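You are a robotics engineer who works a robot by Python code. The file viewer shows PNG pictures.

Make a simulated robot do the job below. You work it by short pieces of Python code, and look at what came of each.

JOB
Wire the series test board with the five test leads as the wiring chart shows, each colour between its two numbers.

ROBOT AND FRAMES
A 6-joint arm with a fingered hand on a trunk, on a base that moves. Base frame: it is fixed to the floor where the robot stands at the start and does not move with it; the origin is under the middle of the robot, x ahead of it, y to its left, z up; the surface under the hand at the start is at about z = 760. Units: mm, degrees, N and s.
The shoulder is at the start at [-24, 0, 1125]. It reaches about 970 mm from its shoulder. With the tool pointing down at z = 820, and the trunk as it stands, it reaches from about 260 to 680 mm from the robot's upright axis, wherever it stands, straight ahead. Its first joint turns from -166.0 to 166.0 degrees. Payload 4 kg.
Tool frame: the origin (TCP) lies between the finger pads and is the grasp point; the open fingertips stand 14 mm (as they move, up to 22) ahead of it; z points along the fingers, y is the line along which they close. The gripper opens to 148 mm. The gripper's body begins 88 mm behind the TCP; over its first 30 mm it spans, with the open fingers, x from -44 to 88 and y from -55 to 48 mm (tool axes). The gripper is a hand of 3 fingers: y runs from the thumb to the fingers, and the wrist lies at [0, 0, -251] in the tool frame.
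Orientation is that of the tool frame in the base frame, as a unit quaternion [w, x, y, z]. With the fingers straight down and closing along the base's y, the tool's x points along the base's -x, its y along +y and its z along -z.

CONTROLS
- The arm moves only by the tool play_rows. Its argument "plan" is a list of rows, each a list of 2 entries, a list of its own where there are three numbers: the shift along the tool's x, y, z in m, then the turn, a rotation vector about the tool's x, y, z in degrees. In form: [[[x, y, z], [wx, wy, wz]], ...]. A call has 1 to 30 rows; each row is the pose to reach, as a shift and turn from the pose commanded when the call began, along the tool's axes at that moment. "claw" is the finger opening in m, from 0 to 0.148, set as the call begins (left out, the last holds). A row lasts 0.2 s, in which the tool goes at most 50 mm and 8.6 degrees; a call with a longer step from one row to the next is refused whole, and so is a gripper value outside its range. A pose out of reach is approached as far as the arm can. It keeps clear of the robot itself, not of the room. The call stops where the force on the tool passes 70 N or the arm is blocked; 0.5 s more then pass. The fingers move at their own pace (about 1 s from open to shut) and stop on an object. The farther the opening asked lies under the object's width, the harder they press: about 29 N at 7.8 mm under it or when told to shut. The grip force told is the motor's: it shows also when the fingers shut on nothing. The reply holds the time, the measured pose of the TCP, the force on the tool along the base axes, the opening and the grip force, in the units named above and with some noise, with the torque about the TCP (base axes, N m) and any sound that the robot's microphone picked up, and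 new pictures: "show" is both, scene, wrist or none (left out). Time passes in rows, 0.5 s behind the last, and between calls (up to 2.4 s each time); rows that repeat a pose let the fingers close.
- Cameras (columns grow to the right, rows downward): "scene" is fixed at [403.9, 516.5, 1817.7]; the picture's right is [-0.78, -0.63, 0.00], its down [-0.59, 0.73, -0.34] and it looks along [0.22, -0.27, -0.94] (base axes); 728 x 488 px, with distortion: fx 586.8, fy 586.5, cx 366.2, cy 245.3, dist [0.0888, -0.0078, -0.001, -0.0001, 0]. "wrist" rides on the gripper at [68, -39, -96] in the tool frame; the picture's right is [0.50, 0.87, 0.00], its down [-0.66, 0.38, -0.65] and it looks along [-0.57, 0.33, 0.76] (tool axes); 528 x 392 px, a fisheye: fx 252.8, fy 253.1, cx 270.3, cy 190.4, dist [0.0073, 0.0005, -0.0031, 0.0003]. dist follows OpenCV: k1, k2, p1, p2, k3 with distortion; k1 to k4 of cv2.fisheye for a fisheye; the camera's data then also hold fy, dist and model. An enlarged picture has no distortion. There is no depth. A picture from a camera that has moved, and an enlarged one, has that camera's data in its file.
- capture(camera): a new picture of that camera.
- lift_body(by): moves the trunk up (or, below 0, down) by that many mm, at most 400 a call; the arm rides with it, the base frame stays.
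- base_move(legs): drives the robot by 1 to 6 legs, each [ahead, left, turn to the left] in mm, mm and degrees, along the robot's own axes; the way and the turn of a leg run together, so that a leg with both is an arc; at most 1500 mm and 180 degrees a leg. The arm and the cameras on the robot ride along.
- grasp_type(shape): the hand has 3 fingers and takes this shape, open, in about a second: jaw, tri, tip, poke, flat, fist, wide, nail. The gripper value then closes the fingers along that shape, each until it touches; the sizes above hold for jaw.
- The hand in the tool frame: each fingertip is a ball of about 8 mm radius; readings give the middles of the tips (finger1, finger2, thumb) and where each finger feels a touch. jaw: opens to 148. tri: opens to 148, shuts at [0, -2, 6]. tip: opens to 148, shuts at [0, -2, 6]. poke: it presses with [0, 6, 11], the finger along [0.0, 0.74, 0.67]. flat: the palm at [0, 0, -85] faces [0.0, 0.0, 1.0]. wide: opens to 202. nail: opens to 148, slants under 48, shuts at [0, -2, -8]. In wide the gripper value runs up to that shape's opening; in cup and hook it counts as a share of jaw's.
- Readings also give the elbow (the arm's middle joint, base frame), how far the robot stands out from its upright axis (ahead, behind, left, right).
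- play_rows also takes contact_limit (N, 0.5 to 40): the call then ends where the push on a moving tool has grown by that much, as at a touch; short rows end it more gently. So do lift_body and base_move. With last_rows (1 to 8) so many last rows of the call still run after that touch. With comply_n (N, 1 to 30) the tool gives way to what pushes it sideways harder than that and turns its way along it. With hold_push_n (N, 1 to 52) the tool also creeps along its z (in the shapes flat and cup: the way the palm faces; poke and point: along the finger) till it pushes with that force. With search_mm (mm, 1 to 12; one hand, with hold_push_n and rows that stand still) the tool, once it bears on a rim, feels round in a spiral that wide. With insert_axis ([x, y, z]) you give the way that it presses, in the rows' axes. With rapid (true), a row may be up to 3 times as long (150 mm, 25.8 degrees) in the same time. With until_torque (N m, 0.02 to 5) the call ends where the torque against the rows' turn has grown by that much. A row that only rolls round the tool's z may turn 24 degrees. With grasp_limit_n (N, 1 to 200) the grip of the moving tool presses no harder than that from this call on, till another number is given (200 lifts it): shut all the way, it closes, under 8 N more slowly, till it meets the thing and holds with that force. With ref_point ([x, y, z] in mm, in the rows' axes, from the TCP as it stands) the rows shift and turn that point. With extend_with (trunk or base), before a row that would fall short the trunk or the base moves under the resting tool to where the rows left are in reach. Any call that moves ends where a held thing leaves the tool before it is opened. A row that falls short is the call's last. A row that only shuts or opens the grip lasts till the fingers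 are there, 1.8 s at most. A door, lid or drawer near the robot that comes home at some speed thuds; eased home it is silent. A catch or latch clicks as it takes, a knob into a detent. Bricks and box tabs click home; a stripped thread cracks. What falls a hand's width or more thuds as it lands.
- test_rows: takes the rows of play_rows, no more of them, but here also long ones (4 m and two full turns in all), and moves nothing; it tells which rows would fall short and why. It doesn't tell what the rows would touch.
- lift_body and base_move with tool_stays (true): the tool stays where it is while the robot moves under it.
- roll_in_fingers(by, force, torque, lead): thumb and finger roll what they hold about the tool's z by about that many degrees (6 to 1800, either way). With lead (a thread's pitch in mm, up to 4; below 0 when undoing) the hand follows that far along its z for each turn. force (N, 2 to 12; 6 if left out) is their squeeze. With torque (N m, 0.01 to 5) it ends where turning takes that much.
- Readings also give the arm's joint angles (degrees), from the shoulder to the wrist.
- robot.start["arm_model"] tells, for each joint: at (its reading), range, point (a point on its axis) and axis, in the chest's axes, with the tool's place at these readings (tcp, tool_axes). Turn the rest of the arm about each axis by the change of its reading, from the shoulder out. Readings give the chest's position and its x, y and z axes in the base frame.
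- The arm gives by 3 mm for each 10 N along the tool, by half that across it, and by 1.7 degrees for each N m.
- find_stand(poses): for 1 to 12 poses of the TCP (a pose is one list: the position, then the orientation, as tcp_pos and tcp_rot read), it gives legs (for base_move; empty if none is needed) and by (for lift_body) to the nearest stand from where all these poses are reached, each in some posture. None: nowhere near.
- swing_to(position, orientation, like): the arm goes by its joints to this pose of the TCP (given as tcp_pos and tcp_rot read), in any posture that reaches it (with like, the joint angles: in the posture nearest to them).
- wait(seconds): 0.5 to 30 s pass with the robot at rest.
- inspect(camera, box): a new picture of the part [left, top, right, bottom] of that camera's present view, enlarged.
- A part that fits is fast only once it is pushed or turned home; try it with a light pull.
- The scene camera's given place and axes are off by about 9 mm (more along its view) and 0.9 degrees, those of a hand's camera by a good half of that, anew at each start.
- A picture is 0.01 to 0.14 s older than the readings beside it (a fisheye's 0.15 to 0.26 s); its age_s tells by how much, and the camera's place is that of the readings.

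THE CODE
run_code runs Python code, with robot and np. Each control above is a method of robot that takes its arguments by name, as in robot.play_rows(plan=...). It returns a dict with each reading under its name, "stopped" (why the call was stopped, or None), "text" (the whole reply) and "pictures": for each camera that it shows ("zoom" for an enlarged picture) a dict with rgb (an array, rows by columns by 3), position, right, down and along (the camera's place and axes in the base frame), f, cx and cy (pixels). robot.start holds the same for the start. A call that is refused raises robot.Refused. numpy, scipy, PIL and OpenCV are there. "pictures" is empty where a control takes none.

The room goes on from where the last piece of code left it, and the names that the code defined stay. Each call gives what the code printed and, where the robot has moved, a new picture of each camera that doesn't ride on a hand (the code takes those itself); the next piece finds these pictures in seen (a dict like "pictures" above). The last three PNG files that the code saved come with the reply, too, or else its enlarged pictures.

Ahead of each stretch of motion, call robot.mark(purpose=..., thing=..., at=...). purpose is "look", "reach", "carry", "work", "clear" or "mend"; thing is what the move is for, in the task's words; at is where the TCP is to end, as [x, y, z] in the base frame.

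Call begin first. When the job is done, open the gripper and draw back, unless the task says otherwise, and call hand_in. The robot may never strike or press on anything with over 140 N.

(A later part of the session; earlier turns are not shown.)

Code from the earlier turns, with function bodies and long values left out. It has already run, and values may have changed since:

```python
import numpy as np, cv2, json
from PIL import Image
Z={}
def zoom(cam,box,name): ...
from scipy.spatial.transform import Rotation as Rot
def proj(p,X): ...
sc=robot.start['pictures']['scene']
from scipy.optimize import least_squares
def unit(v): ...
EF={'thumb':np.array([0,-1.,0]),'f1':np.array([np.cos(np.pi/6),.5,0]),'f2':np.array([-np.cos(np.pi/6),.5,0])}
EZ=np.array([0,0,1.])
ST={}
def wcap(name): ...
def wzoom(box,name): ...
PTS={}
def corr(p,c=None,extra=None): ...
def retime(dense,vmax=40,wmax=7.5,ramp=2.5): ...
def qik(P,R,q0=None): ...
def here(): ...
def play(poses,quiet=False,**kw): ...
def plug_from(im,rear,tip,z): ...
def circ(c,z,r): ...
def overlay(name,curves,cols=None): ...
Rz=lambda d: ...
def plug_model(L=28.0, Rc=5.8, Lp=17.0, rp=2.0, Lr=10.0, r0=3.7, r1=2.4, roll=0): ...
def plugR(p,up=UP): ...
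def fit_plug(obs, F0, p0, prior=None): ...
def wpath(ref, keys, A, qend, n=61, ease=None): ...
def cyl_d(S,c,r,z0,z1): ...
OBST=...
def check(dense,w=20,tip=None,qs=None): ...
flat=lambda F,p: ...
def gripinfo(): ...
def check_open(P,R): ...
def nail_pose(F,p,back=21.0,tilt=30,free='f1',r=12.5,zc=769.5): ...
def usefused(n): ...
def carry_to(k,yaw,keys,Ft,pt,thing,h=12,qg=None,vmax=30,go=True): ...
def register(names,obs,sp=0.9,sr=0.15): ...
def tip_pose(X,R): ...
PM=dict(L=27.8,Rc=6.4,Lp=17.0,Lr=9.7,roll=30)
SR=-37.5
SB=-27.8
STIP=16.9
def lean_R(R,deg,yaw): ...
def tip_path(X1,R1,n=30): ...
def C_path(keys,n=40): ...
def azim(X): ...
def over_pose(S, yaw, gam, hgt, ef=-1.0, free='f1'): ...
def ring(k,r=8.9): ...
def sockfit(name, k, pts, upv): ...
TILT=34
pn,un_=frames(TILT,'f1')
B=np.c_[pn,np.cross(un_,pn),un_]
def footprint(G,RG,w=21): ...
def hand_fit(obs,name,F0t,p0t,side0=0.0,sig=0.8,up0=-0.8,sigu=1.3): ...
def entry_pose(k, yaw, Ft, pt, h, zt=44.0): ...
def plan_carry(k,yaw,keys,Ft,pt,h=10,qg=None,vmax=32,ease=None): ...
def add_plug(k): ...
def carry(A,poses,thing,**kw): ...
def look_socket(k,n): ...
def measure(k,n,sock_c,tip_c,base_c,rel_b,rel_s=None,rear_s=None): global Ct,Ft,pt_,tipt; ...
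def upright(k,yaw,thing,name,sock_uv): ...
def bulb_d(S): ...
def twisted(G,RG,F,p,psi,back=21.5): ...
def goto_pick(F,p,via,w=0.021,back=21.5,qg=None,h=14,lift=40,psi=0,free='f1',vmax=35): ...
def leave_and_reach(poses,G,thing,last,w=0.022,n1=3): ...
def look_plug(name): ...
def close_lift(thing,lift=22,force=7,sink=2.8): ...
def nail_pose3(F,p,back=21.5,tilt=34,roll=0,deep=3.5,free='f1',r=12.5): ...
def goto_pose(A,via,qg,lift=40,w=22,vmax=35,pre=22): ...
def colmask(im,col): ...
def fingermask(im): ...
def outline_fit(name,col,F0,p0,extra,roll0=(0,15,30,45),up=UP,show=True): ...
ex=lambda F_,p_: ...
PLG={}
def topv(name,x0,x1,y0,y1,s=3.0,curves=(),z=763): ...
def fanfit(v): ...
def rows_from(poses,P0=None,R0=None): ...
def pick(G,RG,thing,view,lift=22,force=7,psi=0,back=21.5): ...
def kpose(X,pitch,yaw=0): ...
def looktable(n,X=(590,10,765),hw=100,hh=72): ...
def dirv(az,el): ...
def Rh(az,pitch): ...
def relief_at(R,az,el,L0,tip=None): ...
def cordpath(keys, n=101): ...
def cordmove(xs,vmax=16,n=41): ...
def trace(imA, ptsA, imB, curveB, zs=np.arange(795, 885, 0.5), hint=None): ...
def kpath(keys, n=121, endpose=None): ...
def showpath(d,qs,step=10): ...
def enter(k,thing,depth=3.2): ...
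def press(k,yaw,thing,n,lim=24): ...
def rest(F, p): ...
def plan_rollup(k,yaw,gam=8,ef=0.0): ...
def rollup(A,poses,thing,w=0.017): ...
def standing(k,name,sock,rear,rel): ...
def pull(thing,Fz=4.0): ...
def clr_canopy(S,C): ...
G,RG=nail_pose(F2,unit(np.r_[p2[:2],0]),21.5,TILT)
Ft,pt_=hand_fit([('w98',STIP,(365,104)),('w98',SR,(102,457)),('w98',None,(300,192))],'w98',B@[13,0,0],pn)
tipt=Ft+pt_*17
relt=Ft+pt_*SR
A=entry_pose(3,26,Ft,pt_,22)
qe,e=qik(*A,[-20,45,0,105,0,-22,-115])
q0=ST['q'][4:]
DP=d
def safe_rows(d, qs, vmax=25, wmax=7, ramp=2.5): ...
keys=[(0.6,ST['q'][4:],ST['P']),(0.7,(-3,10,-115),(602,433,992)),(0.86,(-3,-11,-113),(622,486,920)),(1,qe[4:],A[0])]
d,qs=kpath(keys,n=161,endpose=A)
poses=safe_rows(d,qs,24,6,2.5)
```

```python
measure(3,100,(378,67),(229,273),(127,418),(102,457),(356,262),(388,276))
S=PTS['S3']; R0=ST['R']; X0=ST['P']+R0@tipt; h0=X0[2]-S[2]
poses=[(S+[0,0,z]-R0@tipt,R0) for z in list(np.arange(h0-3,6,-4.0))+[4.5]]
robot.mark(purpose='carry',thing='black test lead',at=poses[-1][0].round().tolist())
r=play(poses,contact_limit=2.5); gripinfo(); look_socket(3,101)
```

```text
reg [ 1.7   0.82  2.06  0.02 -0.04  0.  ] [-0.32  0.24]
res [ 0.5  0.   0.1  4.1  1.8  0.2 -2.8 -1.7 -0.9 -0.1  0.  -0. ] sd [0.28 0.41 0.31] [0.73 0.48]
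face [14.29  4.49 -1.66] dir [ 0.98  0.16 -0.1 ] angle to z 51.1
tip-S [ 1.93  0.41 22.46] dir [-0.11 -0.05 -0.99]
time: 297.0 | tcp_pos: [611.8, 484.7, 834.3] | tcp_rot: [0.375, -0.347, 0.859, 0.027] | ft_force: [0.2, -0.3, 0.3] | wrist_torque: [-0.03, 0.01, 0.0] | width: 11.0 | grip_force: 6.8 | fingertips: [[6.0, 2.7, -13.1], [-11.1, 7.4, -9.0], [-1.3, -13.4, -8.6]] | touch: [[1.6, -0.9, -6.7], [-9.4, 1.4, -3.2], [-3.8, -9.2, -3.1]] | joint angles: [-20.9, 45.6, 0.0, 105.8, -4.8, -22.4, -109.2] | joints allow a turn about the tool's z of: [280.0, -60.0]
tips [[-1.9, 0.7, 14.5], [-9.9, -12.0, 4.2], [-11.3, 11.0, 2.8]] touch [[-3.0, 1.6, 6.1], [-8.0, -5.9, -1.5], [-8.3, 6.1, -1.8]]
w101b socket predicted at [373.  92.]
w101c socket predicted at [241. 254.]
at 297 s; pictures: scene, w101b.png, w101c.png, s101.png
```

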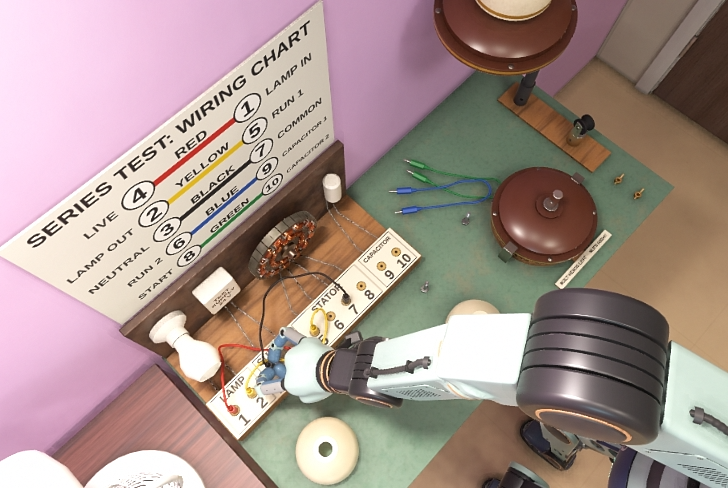

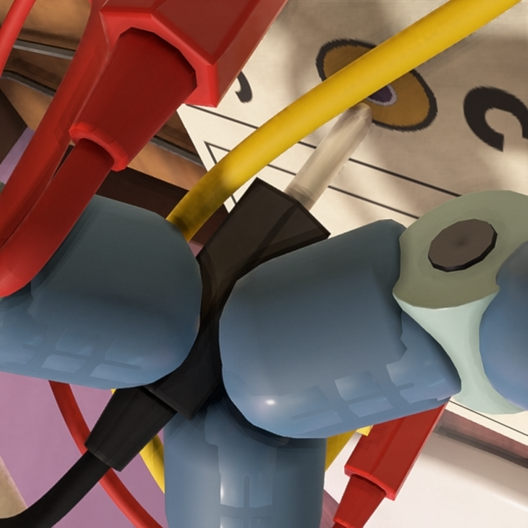

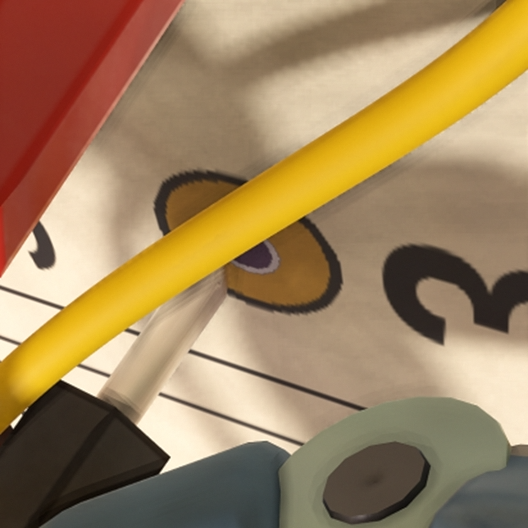

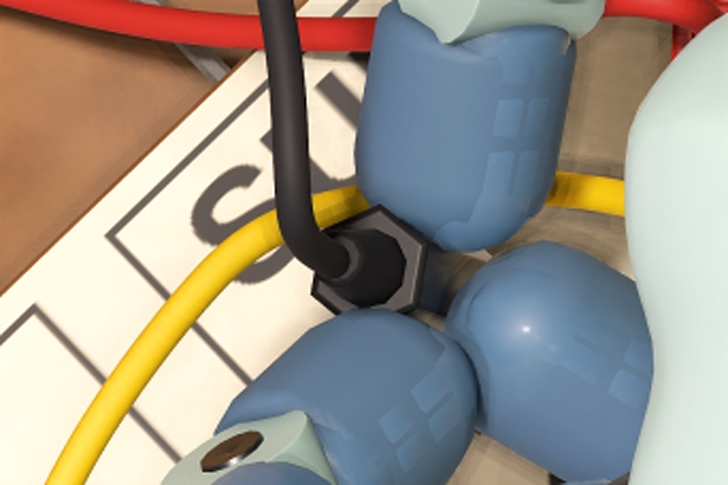

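```python
measure(3,101,(245,246),(219,266),(119,412),(103,457),(340,262),(371,266))
enter(3,'black test lead'); wzoom([225,110,345,240],'w102b'); wzoom([280,110,340,170],'w102c')
```

```text
reg [ 0.15  0.3   0.58  0.   -0.   -0.  ] [-0.05  0.09]
res [-0.1 -0.3 -0.3  4.5  1.8 -0.5 -4.1 -0.9  0.   0.1  0.  -0. ] sd [0.31 0.45 0.34] [0.81 0.54]
face [14.15  4.64 -2.67] dir [ 0.98  0.21 -0.07] angle to z 52.7
tip-S [-0.37 -2.38  3.88] dir [-0.11 -0.1  -0.99]
time: 299.2 | tcp_pos: [611.4, 485.9, 832.8] | tcp_rot: [0.374, -0.348, 0.859, 0.026] | ft_force: [-0.3, 0.7, 0.3] | wrist_torque: [-0.01, 0.0, 0.0] | width: 7.3 | grip_force: 6.9 | fingertips: [[5.0, 2.8, -11.5], [-7.1, 9.6, -8.9], [0.1, -12.4, -7.6]] | touch: [-, [-4.2, 3.1, -2.9], [-4.1, -9.0, -1.1]] | joint angles: [-21.2, 46.1, 0.0, 105.5, -4.2, -22.6, -109.7] | joints allow a turn about the tool's z of: [280.0, -60.0] | stopped in row 6: the force on the tool changed by as much as was asked; the commanded pose now lies on the row's line, as far along as the tool got
tips [[-1.7, 0.1, 12.7], [-6.1, -11.9, 6.6], [-9.3, 10.8, 2.9]] touch [None, [-3.4, -4.8, 1.2], [-7.3, 5.7, -3.6]]
tip-S [-0.36 -1.15  1.22]
at 299 s; pictures: scene, w102b.png, w102c.png
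```

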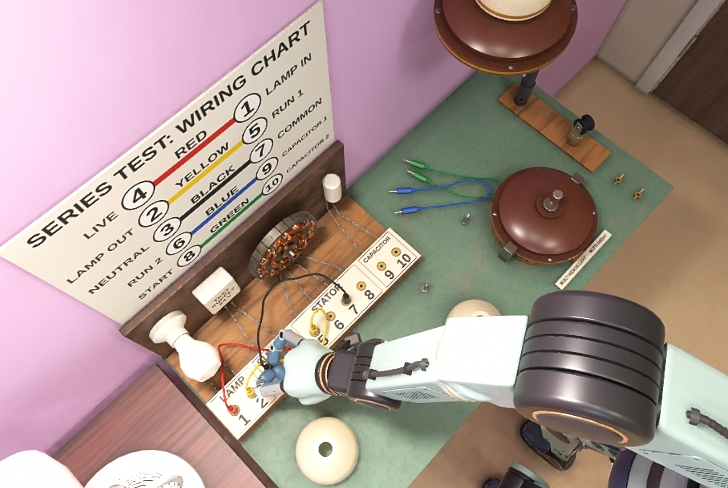

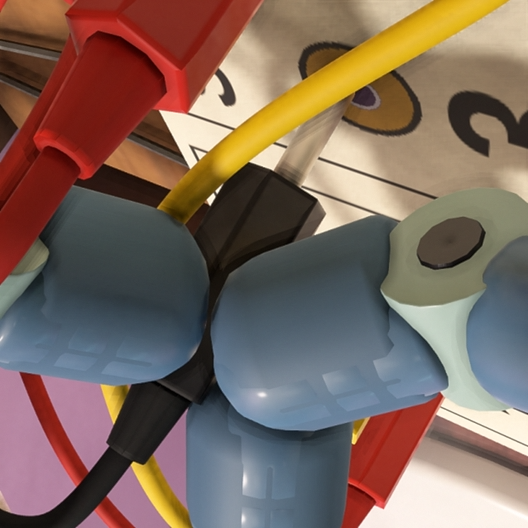

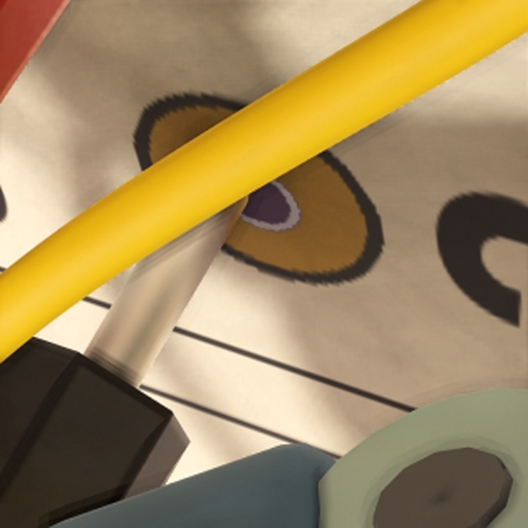

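```python
X=ST['P']+ST['R']@(Ft-pt_*30); u=proj(corr(sc),X)[0]; zoom('scene',[int(u[0]-15),int(u[1]-11),int(u[0]+15),int(u[1]+11)],'s102')
register(['w102b','w102c'],[('w102c','S3',(256,195))])
def brighten(n,box,g=2.2,f=3):
    im=Z[n]['rgb'][box[1]:box[3],box[0]:box[2]].astype(float)/255; return cv2.resize((im**(1/g)*255).astype(np.uint8),None,fx=f,fy=f,interpolation=cv2.INTER_CUBIC)
Image.fromarray(brighten('w102b',(90,60,390,480),1.8,2)).save('z.png')
```

```text
reg [ 0.18  0.18  0.43  0.   -0.    0.  ] [-0.03  0.04]
at 299 s; pictures: s102.png, z.png
```

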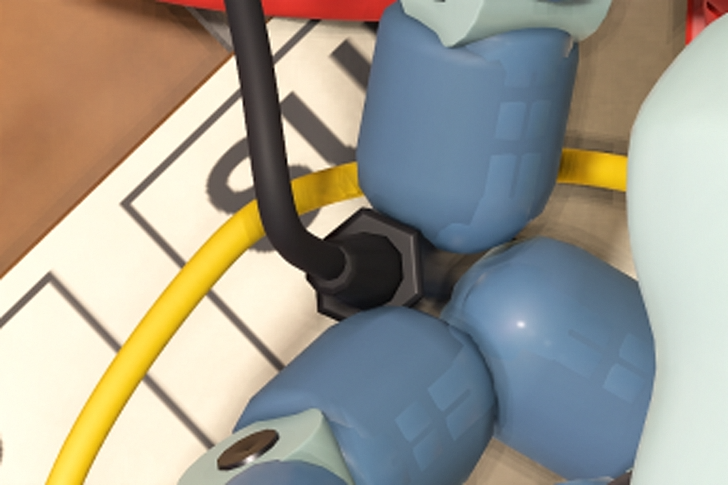

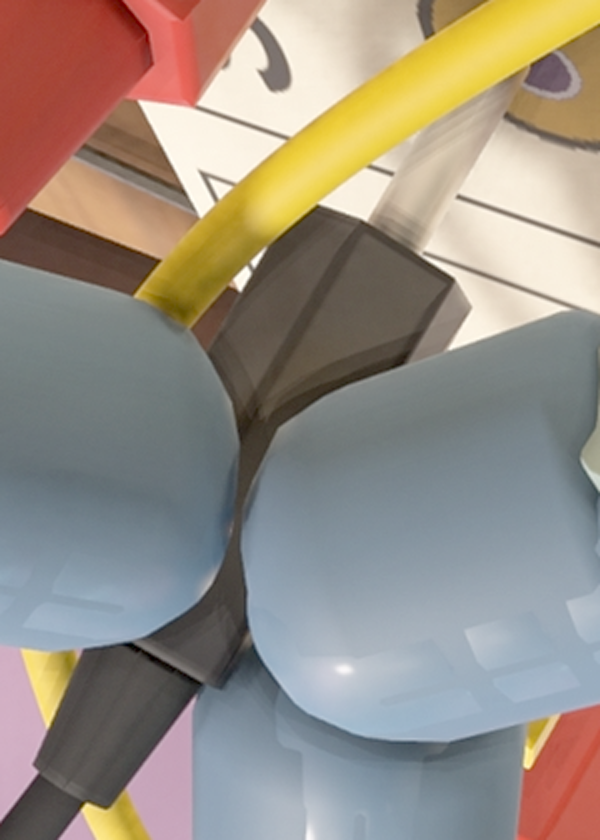

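```python
obs=[('w102br',SR,(126,452)),('w102br',None,(289,177.5)),('w102cr',None,(113,372)),('w102cr',None,(186,250)),('w102br',0,(281,189)),('s102',SR,(330,261)),('s102',SB,(367,267))]
Ft,pt_=hand_fit(obs,'w102br',Ft,pt_,sig=2,sigu=2.5); tipt=Ft+pt_*17; Ct=Ft-pt_*22
usefused('w102br'); Fw=ST['P']+ST['R']@Ft; pw=ST['R']@pt_; print('tip-S',Fw+17*pw-PTS['S3'],pw)
cv=[Fw+c@plugR(pw).T for c in plug_model(**PM)]
Image.fromarray(np.hstack([overlay('w102br',cv,[(255,0,255)]),overlay('w102cr',cv,[(255,0,255)])])).save('fit.png')
```

```text
res [ 0.3 -0.4 -0.2 -0.1  0.2  0.2  0.7  0.4 -0.3 -0.4 -0.2  0.1 -0.1 -0.2] sd [0.6  0.87 0.41] [1.57 1.06]
face [15.34  6.51 -3.47] dir [ 0.95  0.3  -0.05] angle to z 54.9
tip-S [ 0.38 -3.06 -0.26] [-0.1  -0.2  -0.97]
at 299 s; pictures: fit.png
```

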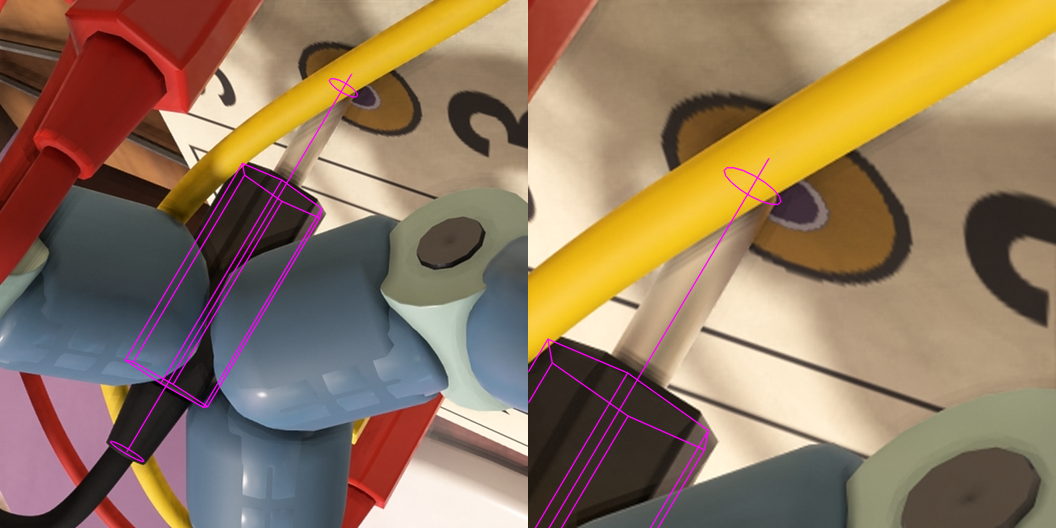

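```python
S=PTS['S3']; R0=ST['R']; X0=ST['P']+R0@tipt
pts=[X0+[0,0.3,1.6],X0*0.4+S*0.6+[0,0,1.8],S+[0,0.2,1.4],S+[0,0.2,0.4],S+[0,0.2,-0.6],S+[0,0.1,-1.5],S+[0,0,-2.4],S+[0,0,-3.2]]
robot.mark(purpose='work',thing='black test lead',at=(pts[-1]-R0@tipt).round().tolist())
r=play([(x-R0@tipt,R0) for x in pts],contact_limit=2.2); gripinfo(); print('tip-S',ST['P']+ST['R']@tipt-S)
wzoom([225,110,345,240],'w103b'); wzoom([280,110,340,170],'w103c')
```

```text
time: 301.6 | tcp_pos: [610.6, 489.6, 828.6] | tcp_rot: [0.374, -0.348, 0.859, 0.026] | ft_force: [0.0, 0.0, 0.3] | wrist_torque: [-0.07, 0.05, 0.02] | width: 7.3 | grip_force: 6.7 | fingertips: [[5.0, 2.8, -11.5], [-7.1, 9.6, -8.9], [0.1, -12.4, -7.6]] | touch: [-, [-3.8, 2.6, -3.2], [-3.8, -8.5, -0.6]] | joint angles: [-21.5, 46.5, 0.0, 105.3, -3.4, -22.8, -110.2] | joints allow a turn about the tool's z of: [280.0, -60.0] | stopped in row 8: the force on the tool changed by as much as was asked; the commanded pose now lies on the row's line, as far along as the tool got
tips [[-1.7, 0.1, 12.7], [-6.1, -11.9, 6.6], [-9.3, 10.8, 2.9]] touch [None, [-3.4, -4.2, 1.5], [-6.6, 5.5, -3.7]]
tip-S [ 0.01 -0.41 -4.35]
at 302 s; pictures: scene, w103b.png, w103c.png
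```

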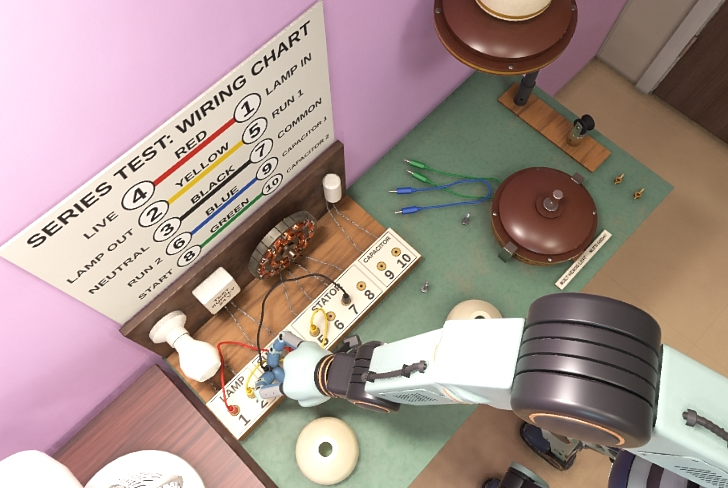

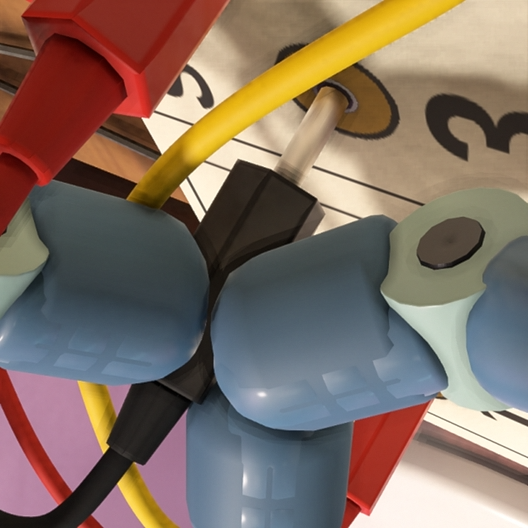

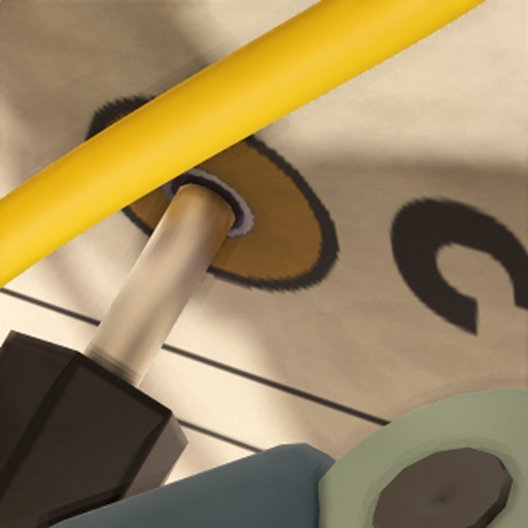

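```python
def upright(k,yaw,thing,name,sock_uv,dyaw=0,hC=31.3,lean=5):
    register([name],[(name,'S%d'%k,sock_uv)]); usefused(name+'r')
    S=PTS['S%d'%k]; C0=ST['P']+ST['R']@Ct-S; R0=ST['R']; print('C-S',C0)
    o=np.r_[C0[:2],0]; Rk=lambda t:Rz(dyaw*t)@lean_R(R0,lean*t,yaw)
    d=C_path([(S+o*0.6+[0,0,min(C0[2],34.8)],Rk(.35)),(S+o*0.15+[0,0,min(C0[2]-.5,33.3)],Rk(.75)),(S+[0,0,hC],Rk(1))]); check(d,6)
    poses=retime(d,vmax=1.8,wmax=2.5,ramp=1)
    robot.mark(purpose='work',thing=thing,at=d[-1][0].round().tolist())
    r=play(poses,contact_limit=3.5); gripinfo(); print('C-S',ST['P']+ST['R']@Ct-S)
upright(3,26,'black test lead','w103c',(208,203),dyaw=10); wzoom([225,110,345,240],'w104b')
X=ST['P']+ST['R']@(Ft-pt_*30); u=proj(corr(sc),X)[0]; zoom('scene',[int(u[0]-21),int(u[1]-15),int(u[0]+21),int(u[1]+15)],'s104')
```

```text
reg [ 0.03  0.14  0.24  0.   -0.    0.  ] [-0.01  0.03]
C-S [ 3.68  7.48 34.47]
clear: {'strip': (6.5, 1.0), 'base': (28.5, 1.0), 'plug2': (12.5, 0.0), 'plug4': (4.7, 1.0), 'root2': (9.9, 0.0), 'root4': (1.9, 0.0), 'root5': (32.8, 1.0)}
time: 303.4 | tcp_pos: [607.1, 481.9, 826.4] | tcp_rot: [0.33, -0.428, 0.84, 0.054] | ft_force: [-0.1, 1.2, 2.1] | wrist_torque: [-0.02, 0.04, -0.02] | width: 6.7 | grip_force: 6.8 | fingertips: [[4.1, 2.2, -11.7], [-6.7, 8.8, -10.1], [0.1, -12.4, -7.6]] | touch: [-, [-4.2, 4.0, -3.6], [-3.6, -8.6, -1.9]] | joint angles: [-17.8, 45.8, 0.0, 102.7, -37.3, -16.4, -87.6] | joints allow a turn about the tool's z of: [260.0, -80.0]
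tips [[-2.7, 0.1, 12.3], [-6.8, -11.0, 7.6], [-9.3, 10.8, 2.9]] touch [None, [-3.4, -5.6, 2.1], [-7.2, 5.6, -2.6]]
C-S [ 0.8   0.42 31.15]
at 303 s; pictures: scene, w104b.png, s104.png
```

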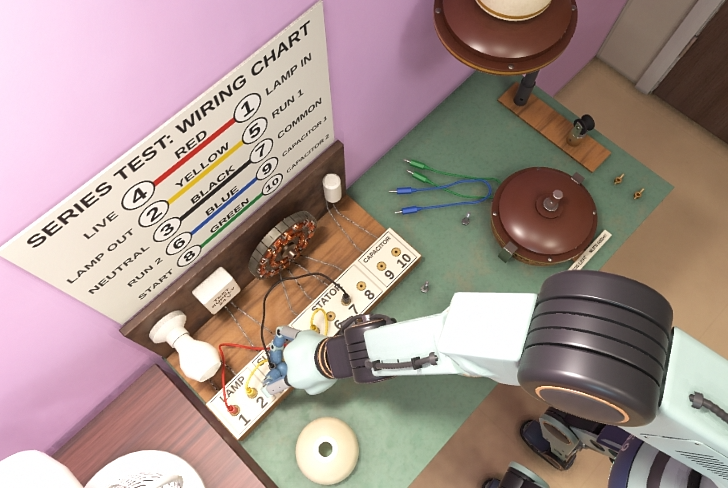

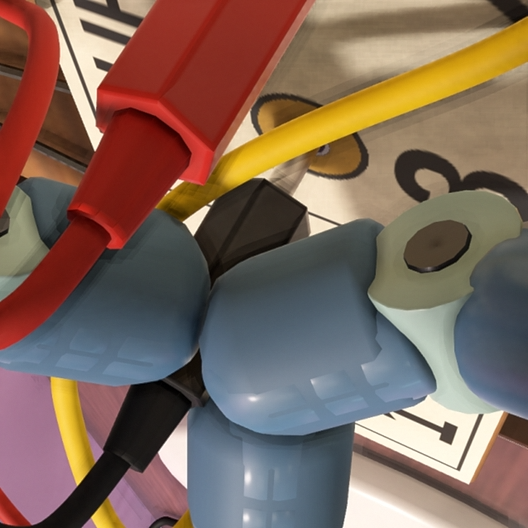

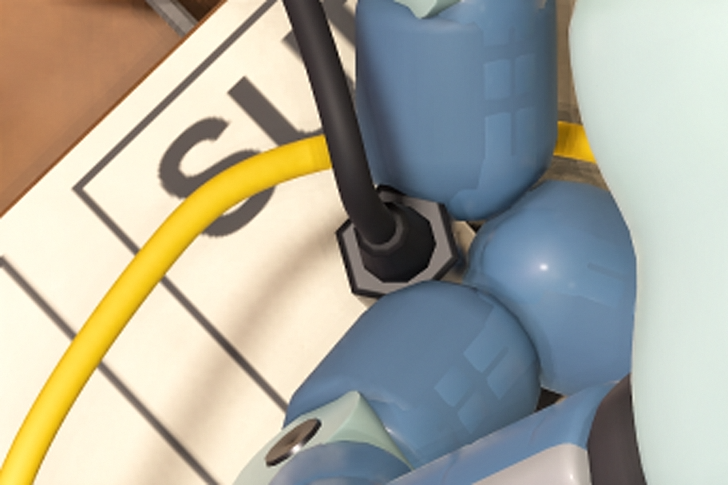

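```python
register(['w104b'],[('w104b','S3',(308,140))]); usefused('w104br')
def plan_rollup(k,yaw,gam=8,ef=0.0,w=17):
    S=PTS['S%d'%k]; A=over_pose(S,yaw,gam,9.5+22,ef=ef); qg=ST['q'].copy(); qg[4:]=[0,25,-110]; q1,e=qik(*A,qg); print(q1,round(e,3))
    d=wpath(ef*EF['f1']-8*EZ,[],A,q1,n=121); check(d[::3],w,qs=ST['qs'][::3]); check([(A[0]-[0,0,10],A[1])]*2,8); return A,safe_rows(d,ST['qs'],40,6,2.5)
A,poses=plan_rollup(3,46,9,ef=0.5)
print([round(np.degrees(np.arctan2(*(-(R@EF['f1']))[1::-1]))) for P,R in poses])
```

```text
reg [ 0.72  0.04  0.56  0.   -0.01 -0.  ] [-0.21  0.06]
[ -21.04   52.9     0.     73.34    1.8    38.55 -146.64] 0.0
clear: {'strip': (3.9, 0.0), 'base': (25.9, 0.0), 'plug2': (5.3, 0.75), 'plug4': (6.8, 1.0), 'root1': (34.7, 0.85), 'root2': (8.8, 0.82), 'root4': (10.3, 0.0), 'root5': (33.7, 0.0)}
clear: {'strip': (8.4, 0.0), 'base': (30.4, 0.0), 'plug2': (5.6, 0.0), 'plug1': (34.8, 0.0), 'plug4': (6.6, 0.0), 'root1': (34.8, 0.0), 'root2': (9.4, 0.0), 'root4': (15.1, 0.0)}
9 rows, least |q6| 3.6 every row is in reach
[22, 25, 30, 34, 38, 41, 44, 45, 46]
at 303 s; pictures: scene
```

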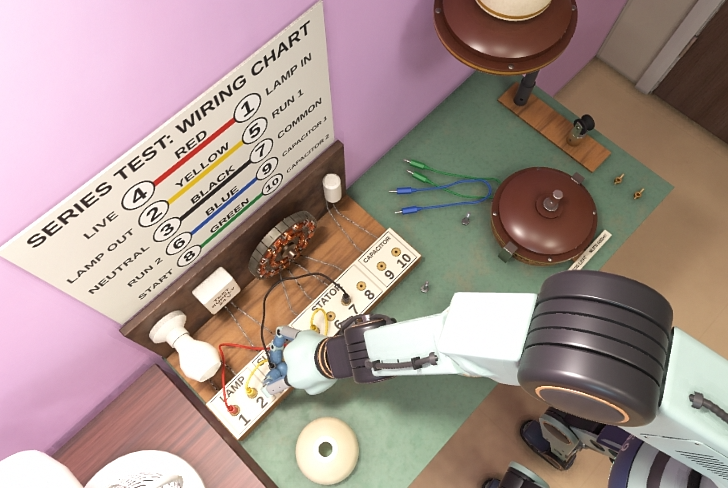

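```python
rollup(A,poses,'black test lead'); wcap('w105f'); wzoom([225,110,345,240],'w105b')
Image.fromarray(brighten('w105b',(0,0,528,528),1.6,1.5)).save('z.png')
```

```text
rolled [ 0.27 -1.63 -0.35] None [-0.1, -1.2, 0.1] [[14.7, 7.9, -8.3], [-15.0, 8.0, -8.1], [-0.2, -17.3, -7.2]] None
at 306 s; pictures: scene, w105f.png, w105b.png, z.png
```

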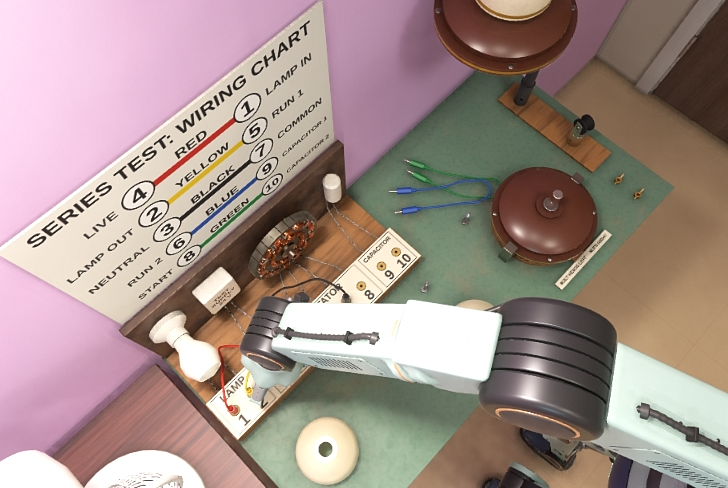

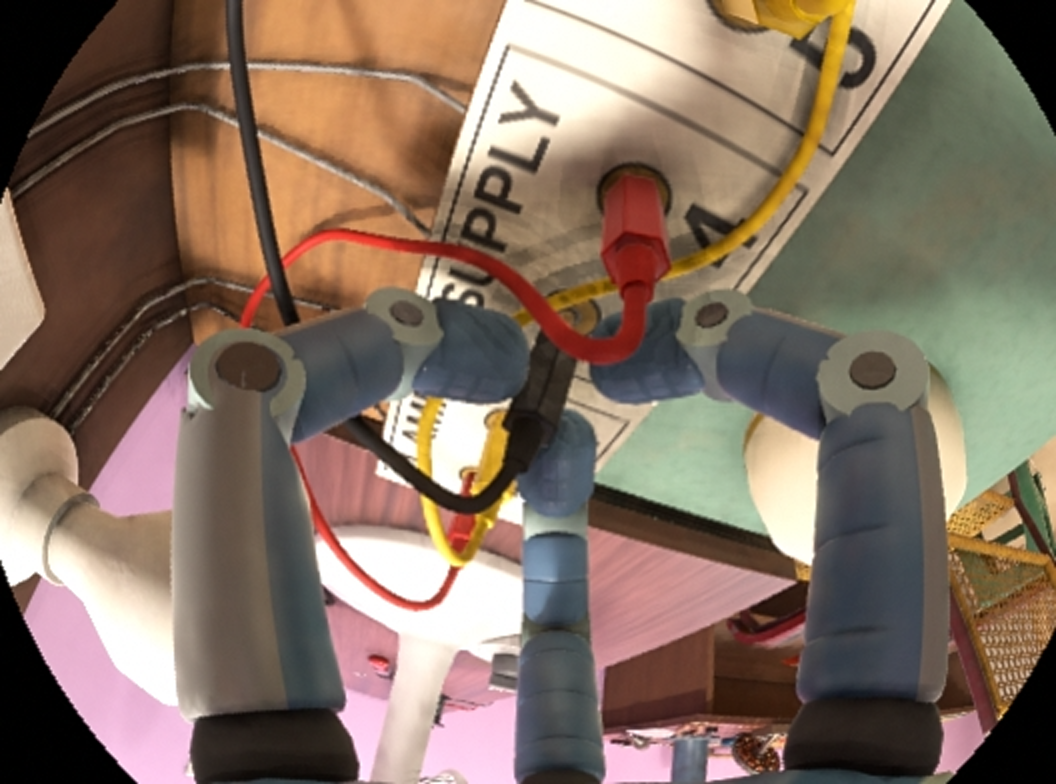

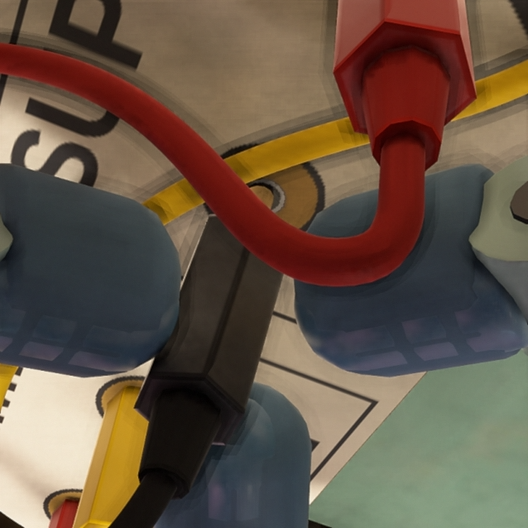

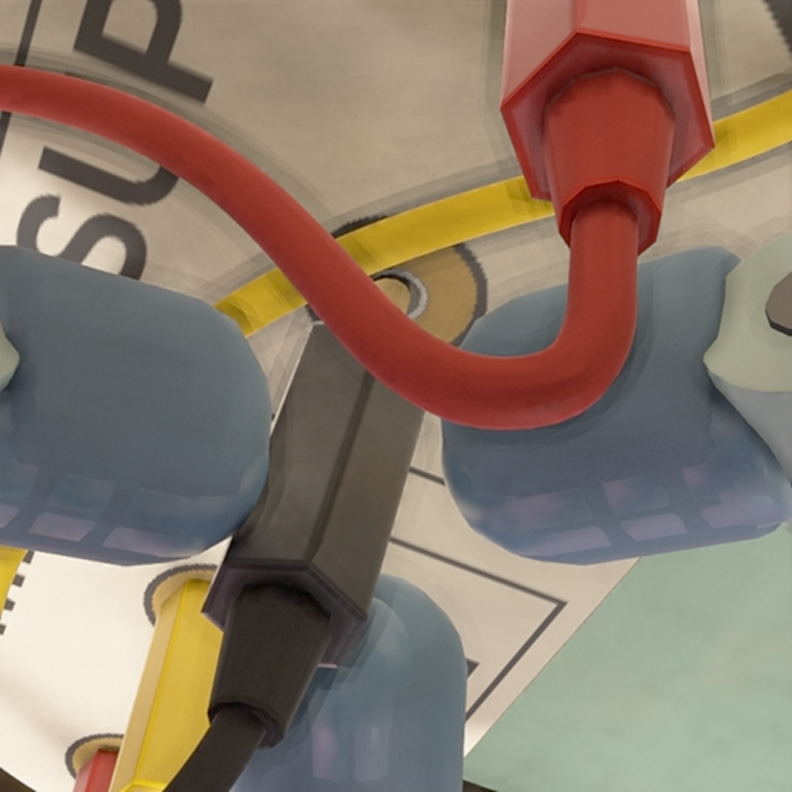

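```python
off=standing(3,'w105b',(263,198),(191,405),(164,482)); usefused('w105br')
P0,R0=here(); off[2]=0
for f_ in (0.6,0.8,1.0): print(f_,end=' '); check([(P0+off*f_,R0)]*2,17)
```

```text
reg [ 0.46  0.64  0.42  0.01 -0.   -0.  ] [-0.17  0.15]
res [-0.6  1.4  0.5 -1.2  0.1  0.1 -0. ] sd [0.31 0.39 0.79] [1.75 0.57]
face h 9.4 lean [5.9 5.2] off-centre tool [-3.2 -2.5] world [3.2 2.4 0.6] along f1 -4.0
0.6 clear: {'strip': (17.0, 0.0), 'plug2': (3.2, 0.0), 'plug1': (34.3, 0.0), 'plug4': (6.7, 0.0), 'root1': (32.6, 0.0), 'root2': (6.5, 0.0), 'root4': (12.7, 0.0)}
0.8 clear: {'strip': (17.0, 0.0), 'plug2': (2.4, 0.0), 'plug1': (33.7, 0.0), 'plug4': (6.5, 0.0), 'root1': (31.8, 0.0), 'root2': (5.7, 0.0), 'root4': (12.5, 0.0)}
1.0 clear: {'strip': (17.0, 0.0), 'plug2': (1.6, 0.0), 'plug1': (33.0, 0.0), 'plug4': (6.3, 0.0), 'root1': (31.1, 0.0), 'root2': (4.9, 0.0), 'root4': (12.1, 0.0)}
at 306 s; pictures: none, as the robot has not moved
```

```python
sh=np.array([4.0,2.4,0]); robot.mark(purpose='reach',thing='black test lead',at=(P0+sh).round().tolist())
r=play([(P0+sh*t,R0) for t in (0.5,1)],quiet=True); print(r['ft_force'])
wzoom([225,110,345,240],'w106b')
```

```text
[-0.9, -0.6, 0.0]
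at 307 s; pictures: scene, w106b.png
```

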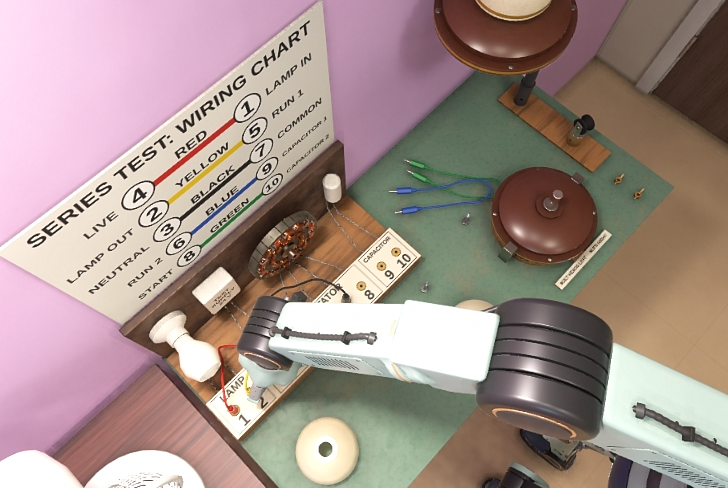

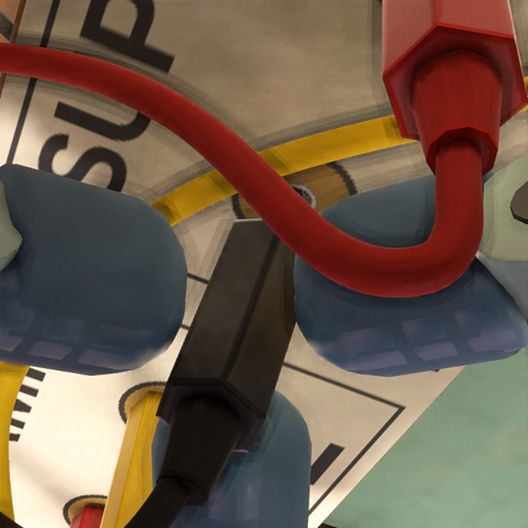

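```python
off=standing(3,'w106b',(294,203),(212,409),(184,489)); usefused('w106br'); check([here()]*2,17); print(ST['P']+ST['R']@(-8*EZ)-PTS['S3'])
```

```text
reg [ 0.23  0.21  0.12  0.   -0.   -0.  ] [-0.07  0.04]
res [-0.2  2.   0.3 -1.7  0.2  0.1 -0. ] sd [0.32 0.39 0.79] [1.79 0.57]
face h 9.3 lean [8.1 5.7] off-centre tool [-1.  -0.1] world [0.4 0.9 0.1] along f1 -0.9
clear: {'strip': (15.8, 0.0), 'supply': (34.8, 0.0), 'plug2': (1.3, 0.0), 'plug1': (32.8, 0.0), 'plug4': (5.3, 0.0), 'root1': (30.9, 0.0), 'root2': (4.5, 0.0), 'root4': (11.4, 0.0)}
[ 4.25  2.17 29.66]
at 307 s; pictures: none, as the robot has not moved
```

```python
r=play([here()]*2,claw=0.0,grasp_limit_n=9,quiet=True); print('grip',r['grip_force'],r['ft_force'],r['fingertips'],r.get('touch'))
def centre(r):
    T=np.array(r['fingertips']); s=least_squares(lambda x:np.linalg.norm(T[:,:2]-x[:2],axis=1)-x[2],[0,0,12]); return s.x
cc=centre(r); print('plug centre in tool',cc.round(1))
usefused('w106br'); P0,R0=here(); Xc=P0+R0@np.r_[cc[:2],-8]; dv=PTS['S3']-Xc; dv[2]=0; print(dv)
if cc[:2]@EF['f1'][:2]>-3.5:
    robot.mark(purpose='work',thing='black test lead',at=(P0+dv).round().tolist())
    r=play([(P0+dv*t,R0) for t in (0.3,0.7,1)],quiet=True); print(r['grip_force'],r['ft_force'],r['fingertips'],centre(r).round(1))
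wzoom([225,110,345,240],'w107b')
```

```text
grip 8.9 [-3.1, -2.7, -0.3] [[10.6, 5.1, -6.8], [-9.5, 6.0, -7.7], [0.4, -11.0, -7.7]] [[7.1, 3.0, -0.2], [-5.1, 3.9, -8.7], [0.2, -6.1, -8.8]]
plug centre in tool [ 0.3  0.3 11.3]
[-3.85 -1.95  0.  ]
6.5 [-1.0, -1.5, 0.4] [[10.6, 5.6, -7.3], [-10.2, 6.2, -7.7], [-0.4, -10.8, -8.7]] [ 0.1  0.8 11.6]
at 311 s; pictures: scene, w107b.png
```

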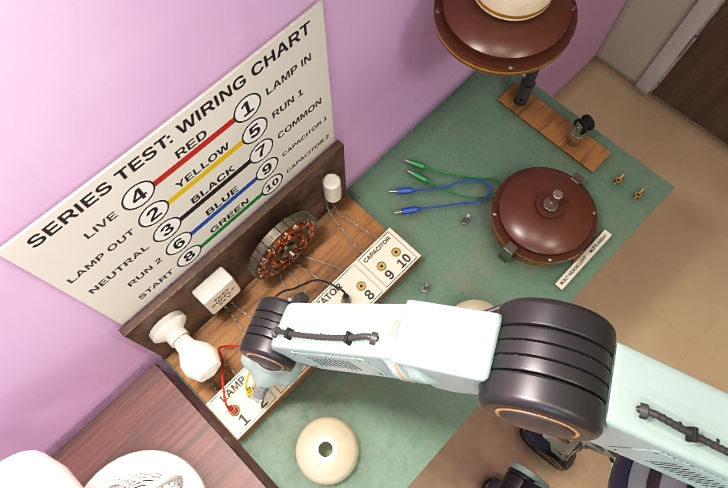

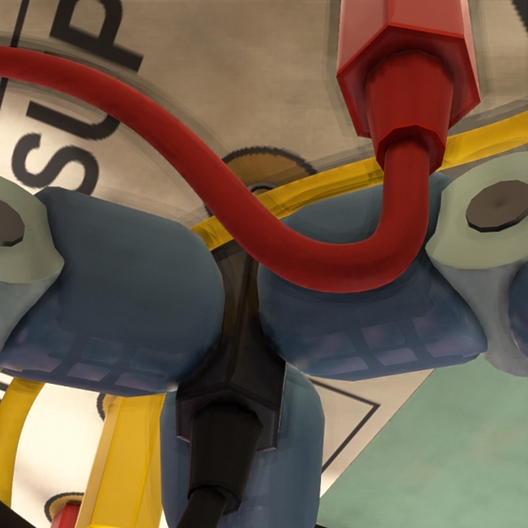

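```python
r=press(3,46,'black test lead',108)
```

```text
grip 25.8 [-2.0, -2.2, -0.8] [[10.6, 5.6, -7.3], [-9.1, 6.3, -8.8], [-0.2, -9.9, -9.0]]
time: 314.9 | tcp_pos: [610.4, 483.4, 808.4] | tcp_rot: [0.08, -0.612, 0.787, 0.009] | ft_force: [-3.9, -0.7, 18.9] | wrist_torque: [-0.1, 0.13, 0.02] | width: 7.0 | grip_force: 26.0 | fingertips: [[10.4, 5.1, -8.1], [-9.1, 6.3, -8.8], [-0.2, -9.9, -9.0]] | touch: [[6.3, 4.2, -1.0], [-5.1, 4.1, -6.4], [0.1, -5.5, -6.8]] | joint angles: [-21.0, 54.4, 0.0, 73.0, 1.6, 37.2, -146.3] | joints allow a turn about the tool's z of: [320.0, -20.0] | heard: snap
went [ -0.7   0.8 -13.8] above panel 8.523497995217667
at 315 s; pictures: scene, w108.png
```

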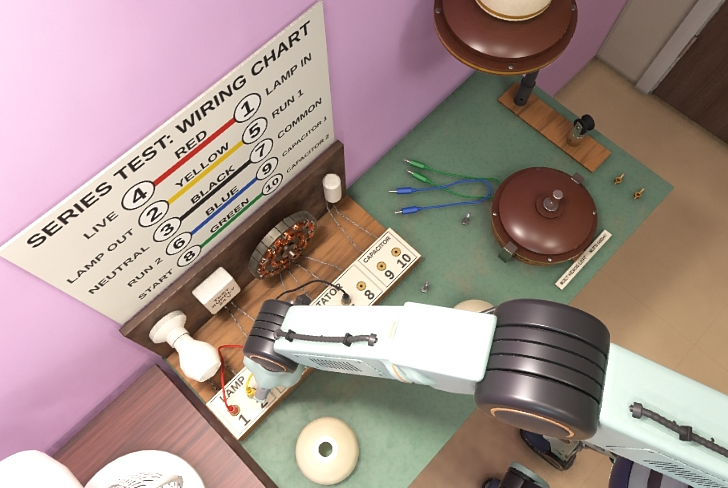

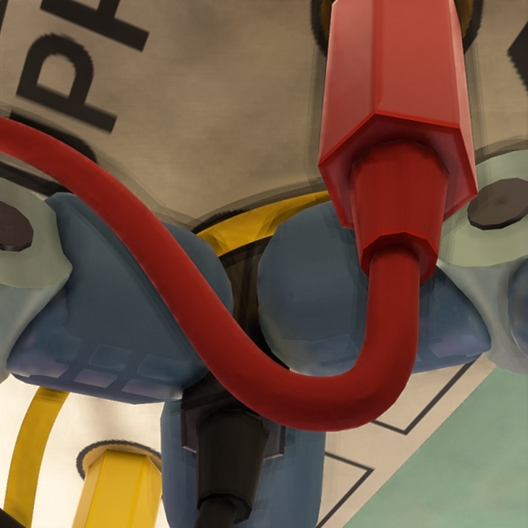

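```python
pull('black test lead',3.0); add_plug(3); OBST['root3']=lambda S:cyl_d(S,PTS['S3'],2.0,838,856)
c=proj(corr(sc),np.array([590,30,765.]))[0]
zoom('scene',[int(c[0]-75),int(c[1]-54),int(c[0]+75),int(c[1]+50)],'s109')
Image.fromarray(topv('s109',470,720,-110,190,3.4)).save('fit.png')
```

```text
pull 14.9 [0.1, -0.1, -5.0] moved [1.  0.1 3.6] 25.8 ['mean force: [1.37, 0.66, -4.82]']
at 316 s; pictures: scene, s109.png, fit.png
```

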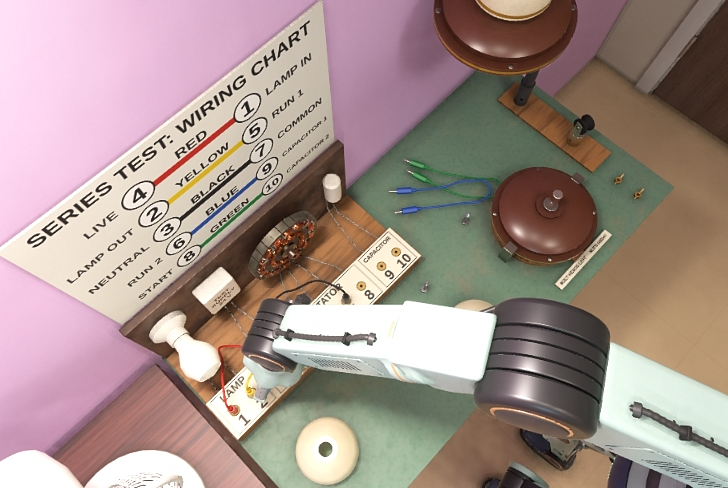

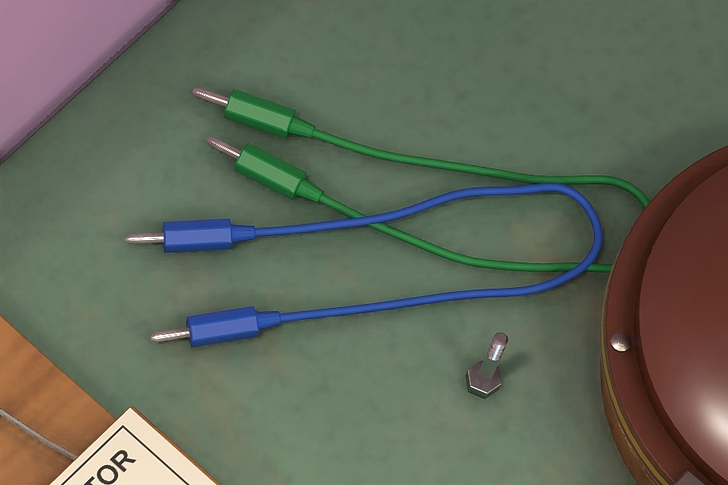

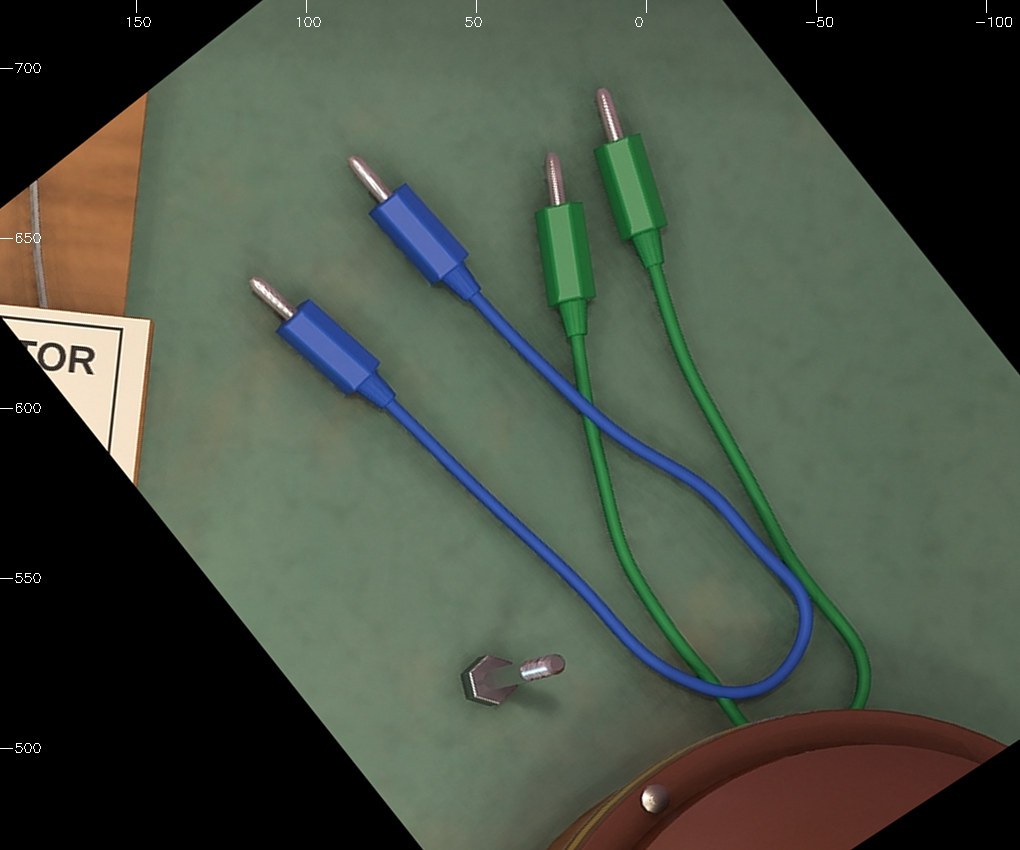

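```python
def sfit(name,rear,face,tip,rel):
    a,b=plug_from(name,rear,tip,765.5); p=unit(b-a); return fit_plug([(name,STIP,tip),(name,SB,rear),(name,SR,rel),(name,0,face)],a+p*27.8,p,flat)
PLG['b2']=sfit('s109',(256,322),(190,331),(151,338),(279,318)); PLG['b1']=sfit('s109',(231,234),(164,238),(126,240),(254,233))
PLG['g2']=sfit('s109',(301,186),(242,157),(208,140),(321,196)); PLG['g1']=sfit('s109',(290,122),(229,103),(193,92),(313,130))
for k in ('b1','b2','g1','g2'): print(k,PLG[k][0].round(1),np.degrees(np.arctan2(PLG[k][1][1],PLG[k][1][0])).round(1))
F,p=PLG['b2']; p=unit(np.r_[p[:2],0]); G,RG=nail_pose(F,p,21.5,TILT); cv=[]
for psi,col in ((0,(255,0,255)),(-12,(0,255,255))):
    Gt,Rt=twisted(G,RG,F,p,psi); q,e=qik(Gt,Rt,np.array([15,55,0,85,90,45,-70.])); print(psi,q.round(0),round(e,2),end=' '); check([(Gt,Rt)]*2,21,qs=[q,q]); cv+=[(c,col) for c in footprint(Gt,Rt)]
Image.fromarray(topv('s109',500,700,-30,170,4,cv)).save('fit.png')
```

```text
res [-0.5 -0.1  0.2 -0.2  0.2 -0.   0.1  0.3 -0.  -0. ] sd [0.58 0.62 0.5 ] [1.49 0.57]
res [-0.6  0.1  0.1  0.1  0.2 -0.1  0.3 -0.1 -0.  -0. ] sd [0.59 0.64 0.5 ] [1.54 0.57]
res [-0.4 -0.2 -0.   0.   0.2  0.1  0.2  0.  -0.   0. ] sd [0.56 0.7  0.5 ] [1.56 0.57]
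res [-0.7 -0.3  0.5  0.3  0.1 -0.1  0.   0.1 -0.1 -0. ] sd [0.57 0.7  0.5 ] [1.6  0.57]
b1 [660.4  77.3 765.5] 41.9
b2 [626.3 104.8 765.5] 47.8
g1 [677.3   9.9 765.5] 18.6
g2 [657.6  27.  765.5] 9.0
0 [ 24.  58.   0.  83.  65.  40. -66.] 0.0 clear: {'table': (-2.6, 0.0), 'fan': (11.9, 0.0), 'boltB': (25.5, 0.0)}
-12 [ 23.  56.   0.  89.  77.  32. -68.] 0.0 clear: {'table': (-2.6, 0.0), 'fan': (30.8, 0.0), 'boltB': (30.1, 0.0)}
at 316 s; pictures: fit.png
```

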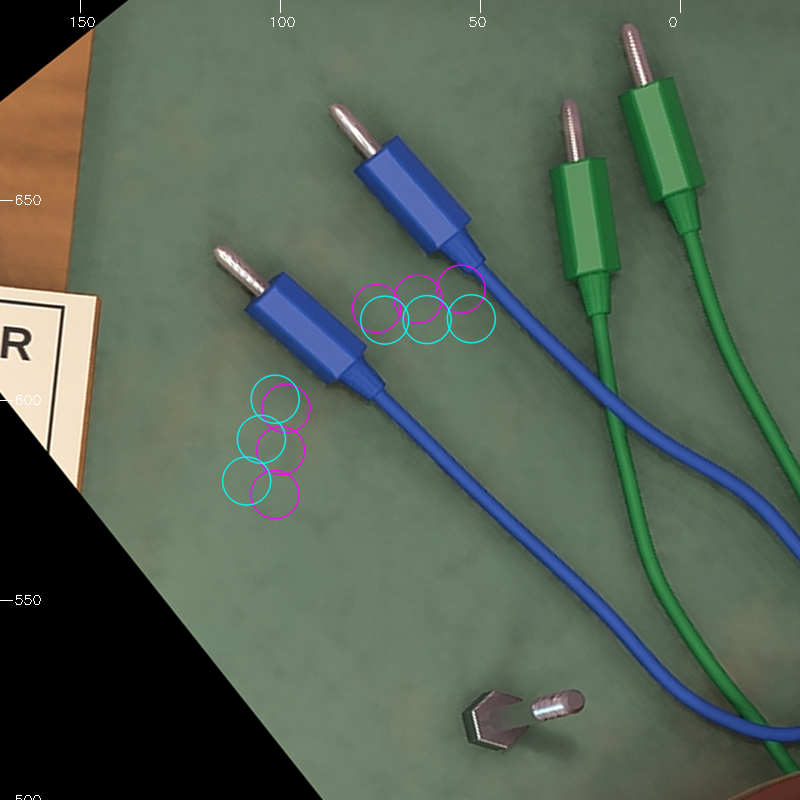

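```python
def fanrings(cx,cy,zt): return [circ(np.array([cx,cy,0.]),z,r_) for z,r_ in ((zt,98),(zt-18,98),(zt-20,88),(zt-42,60))]
ims=[cv2.resize(overlay(n,fanrings(612,-68,1150),[(0,255,255)]),None,fx=1.6,fy=1.6) for n in ('w68f','w67f')]
Image.fromarray(np.hstack([i[:400,400:] for i in ims]+[cv2.resize(overlay('w72f',fanrings(612,-68,1150),[(0,255,255)]),None,fx=1.6,fy=1.6)[200:600,:300]])).save('fit.png')
```

```text
at 316 s; pictures: fit.png
```

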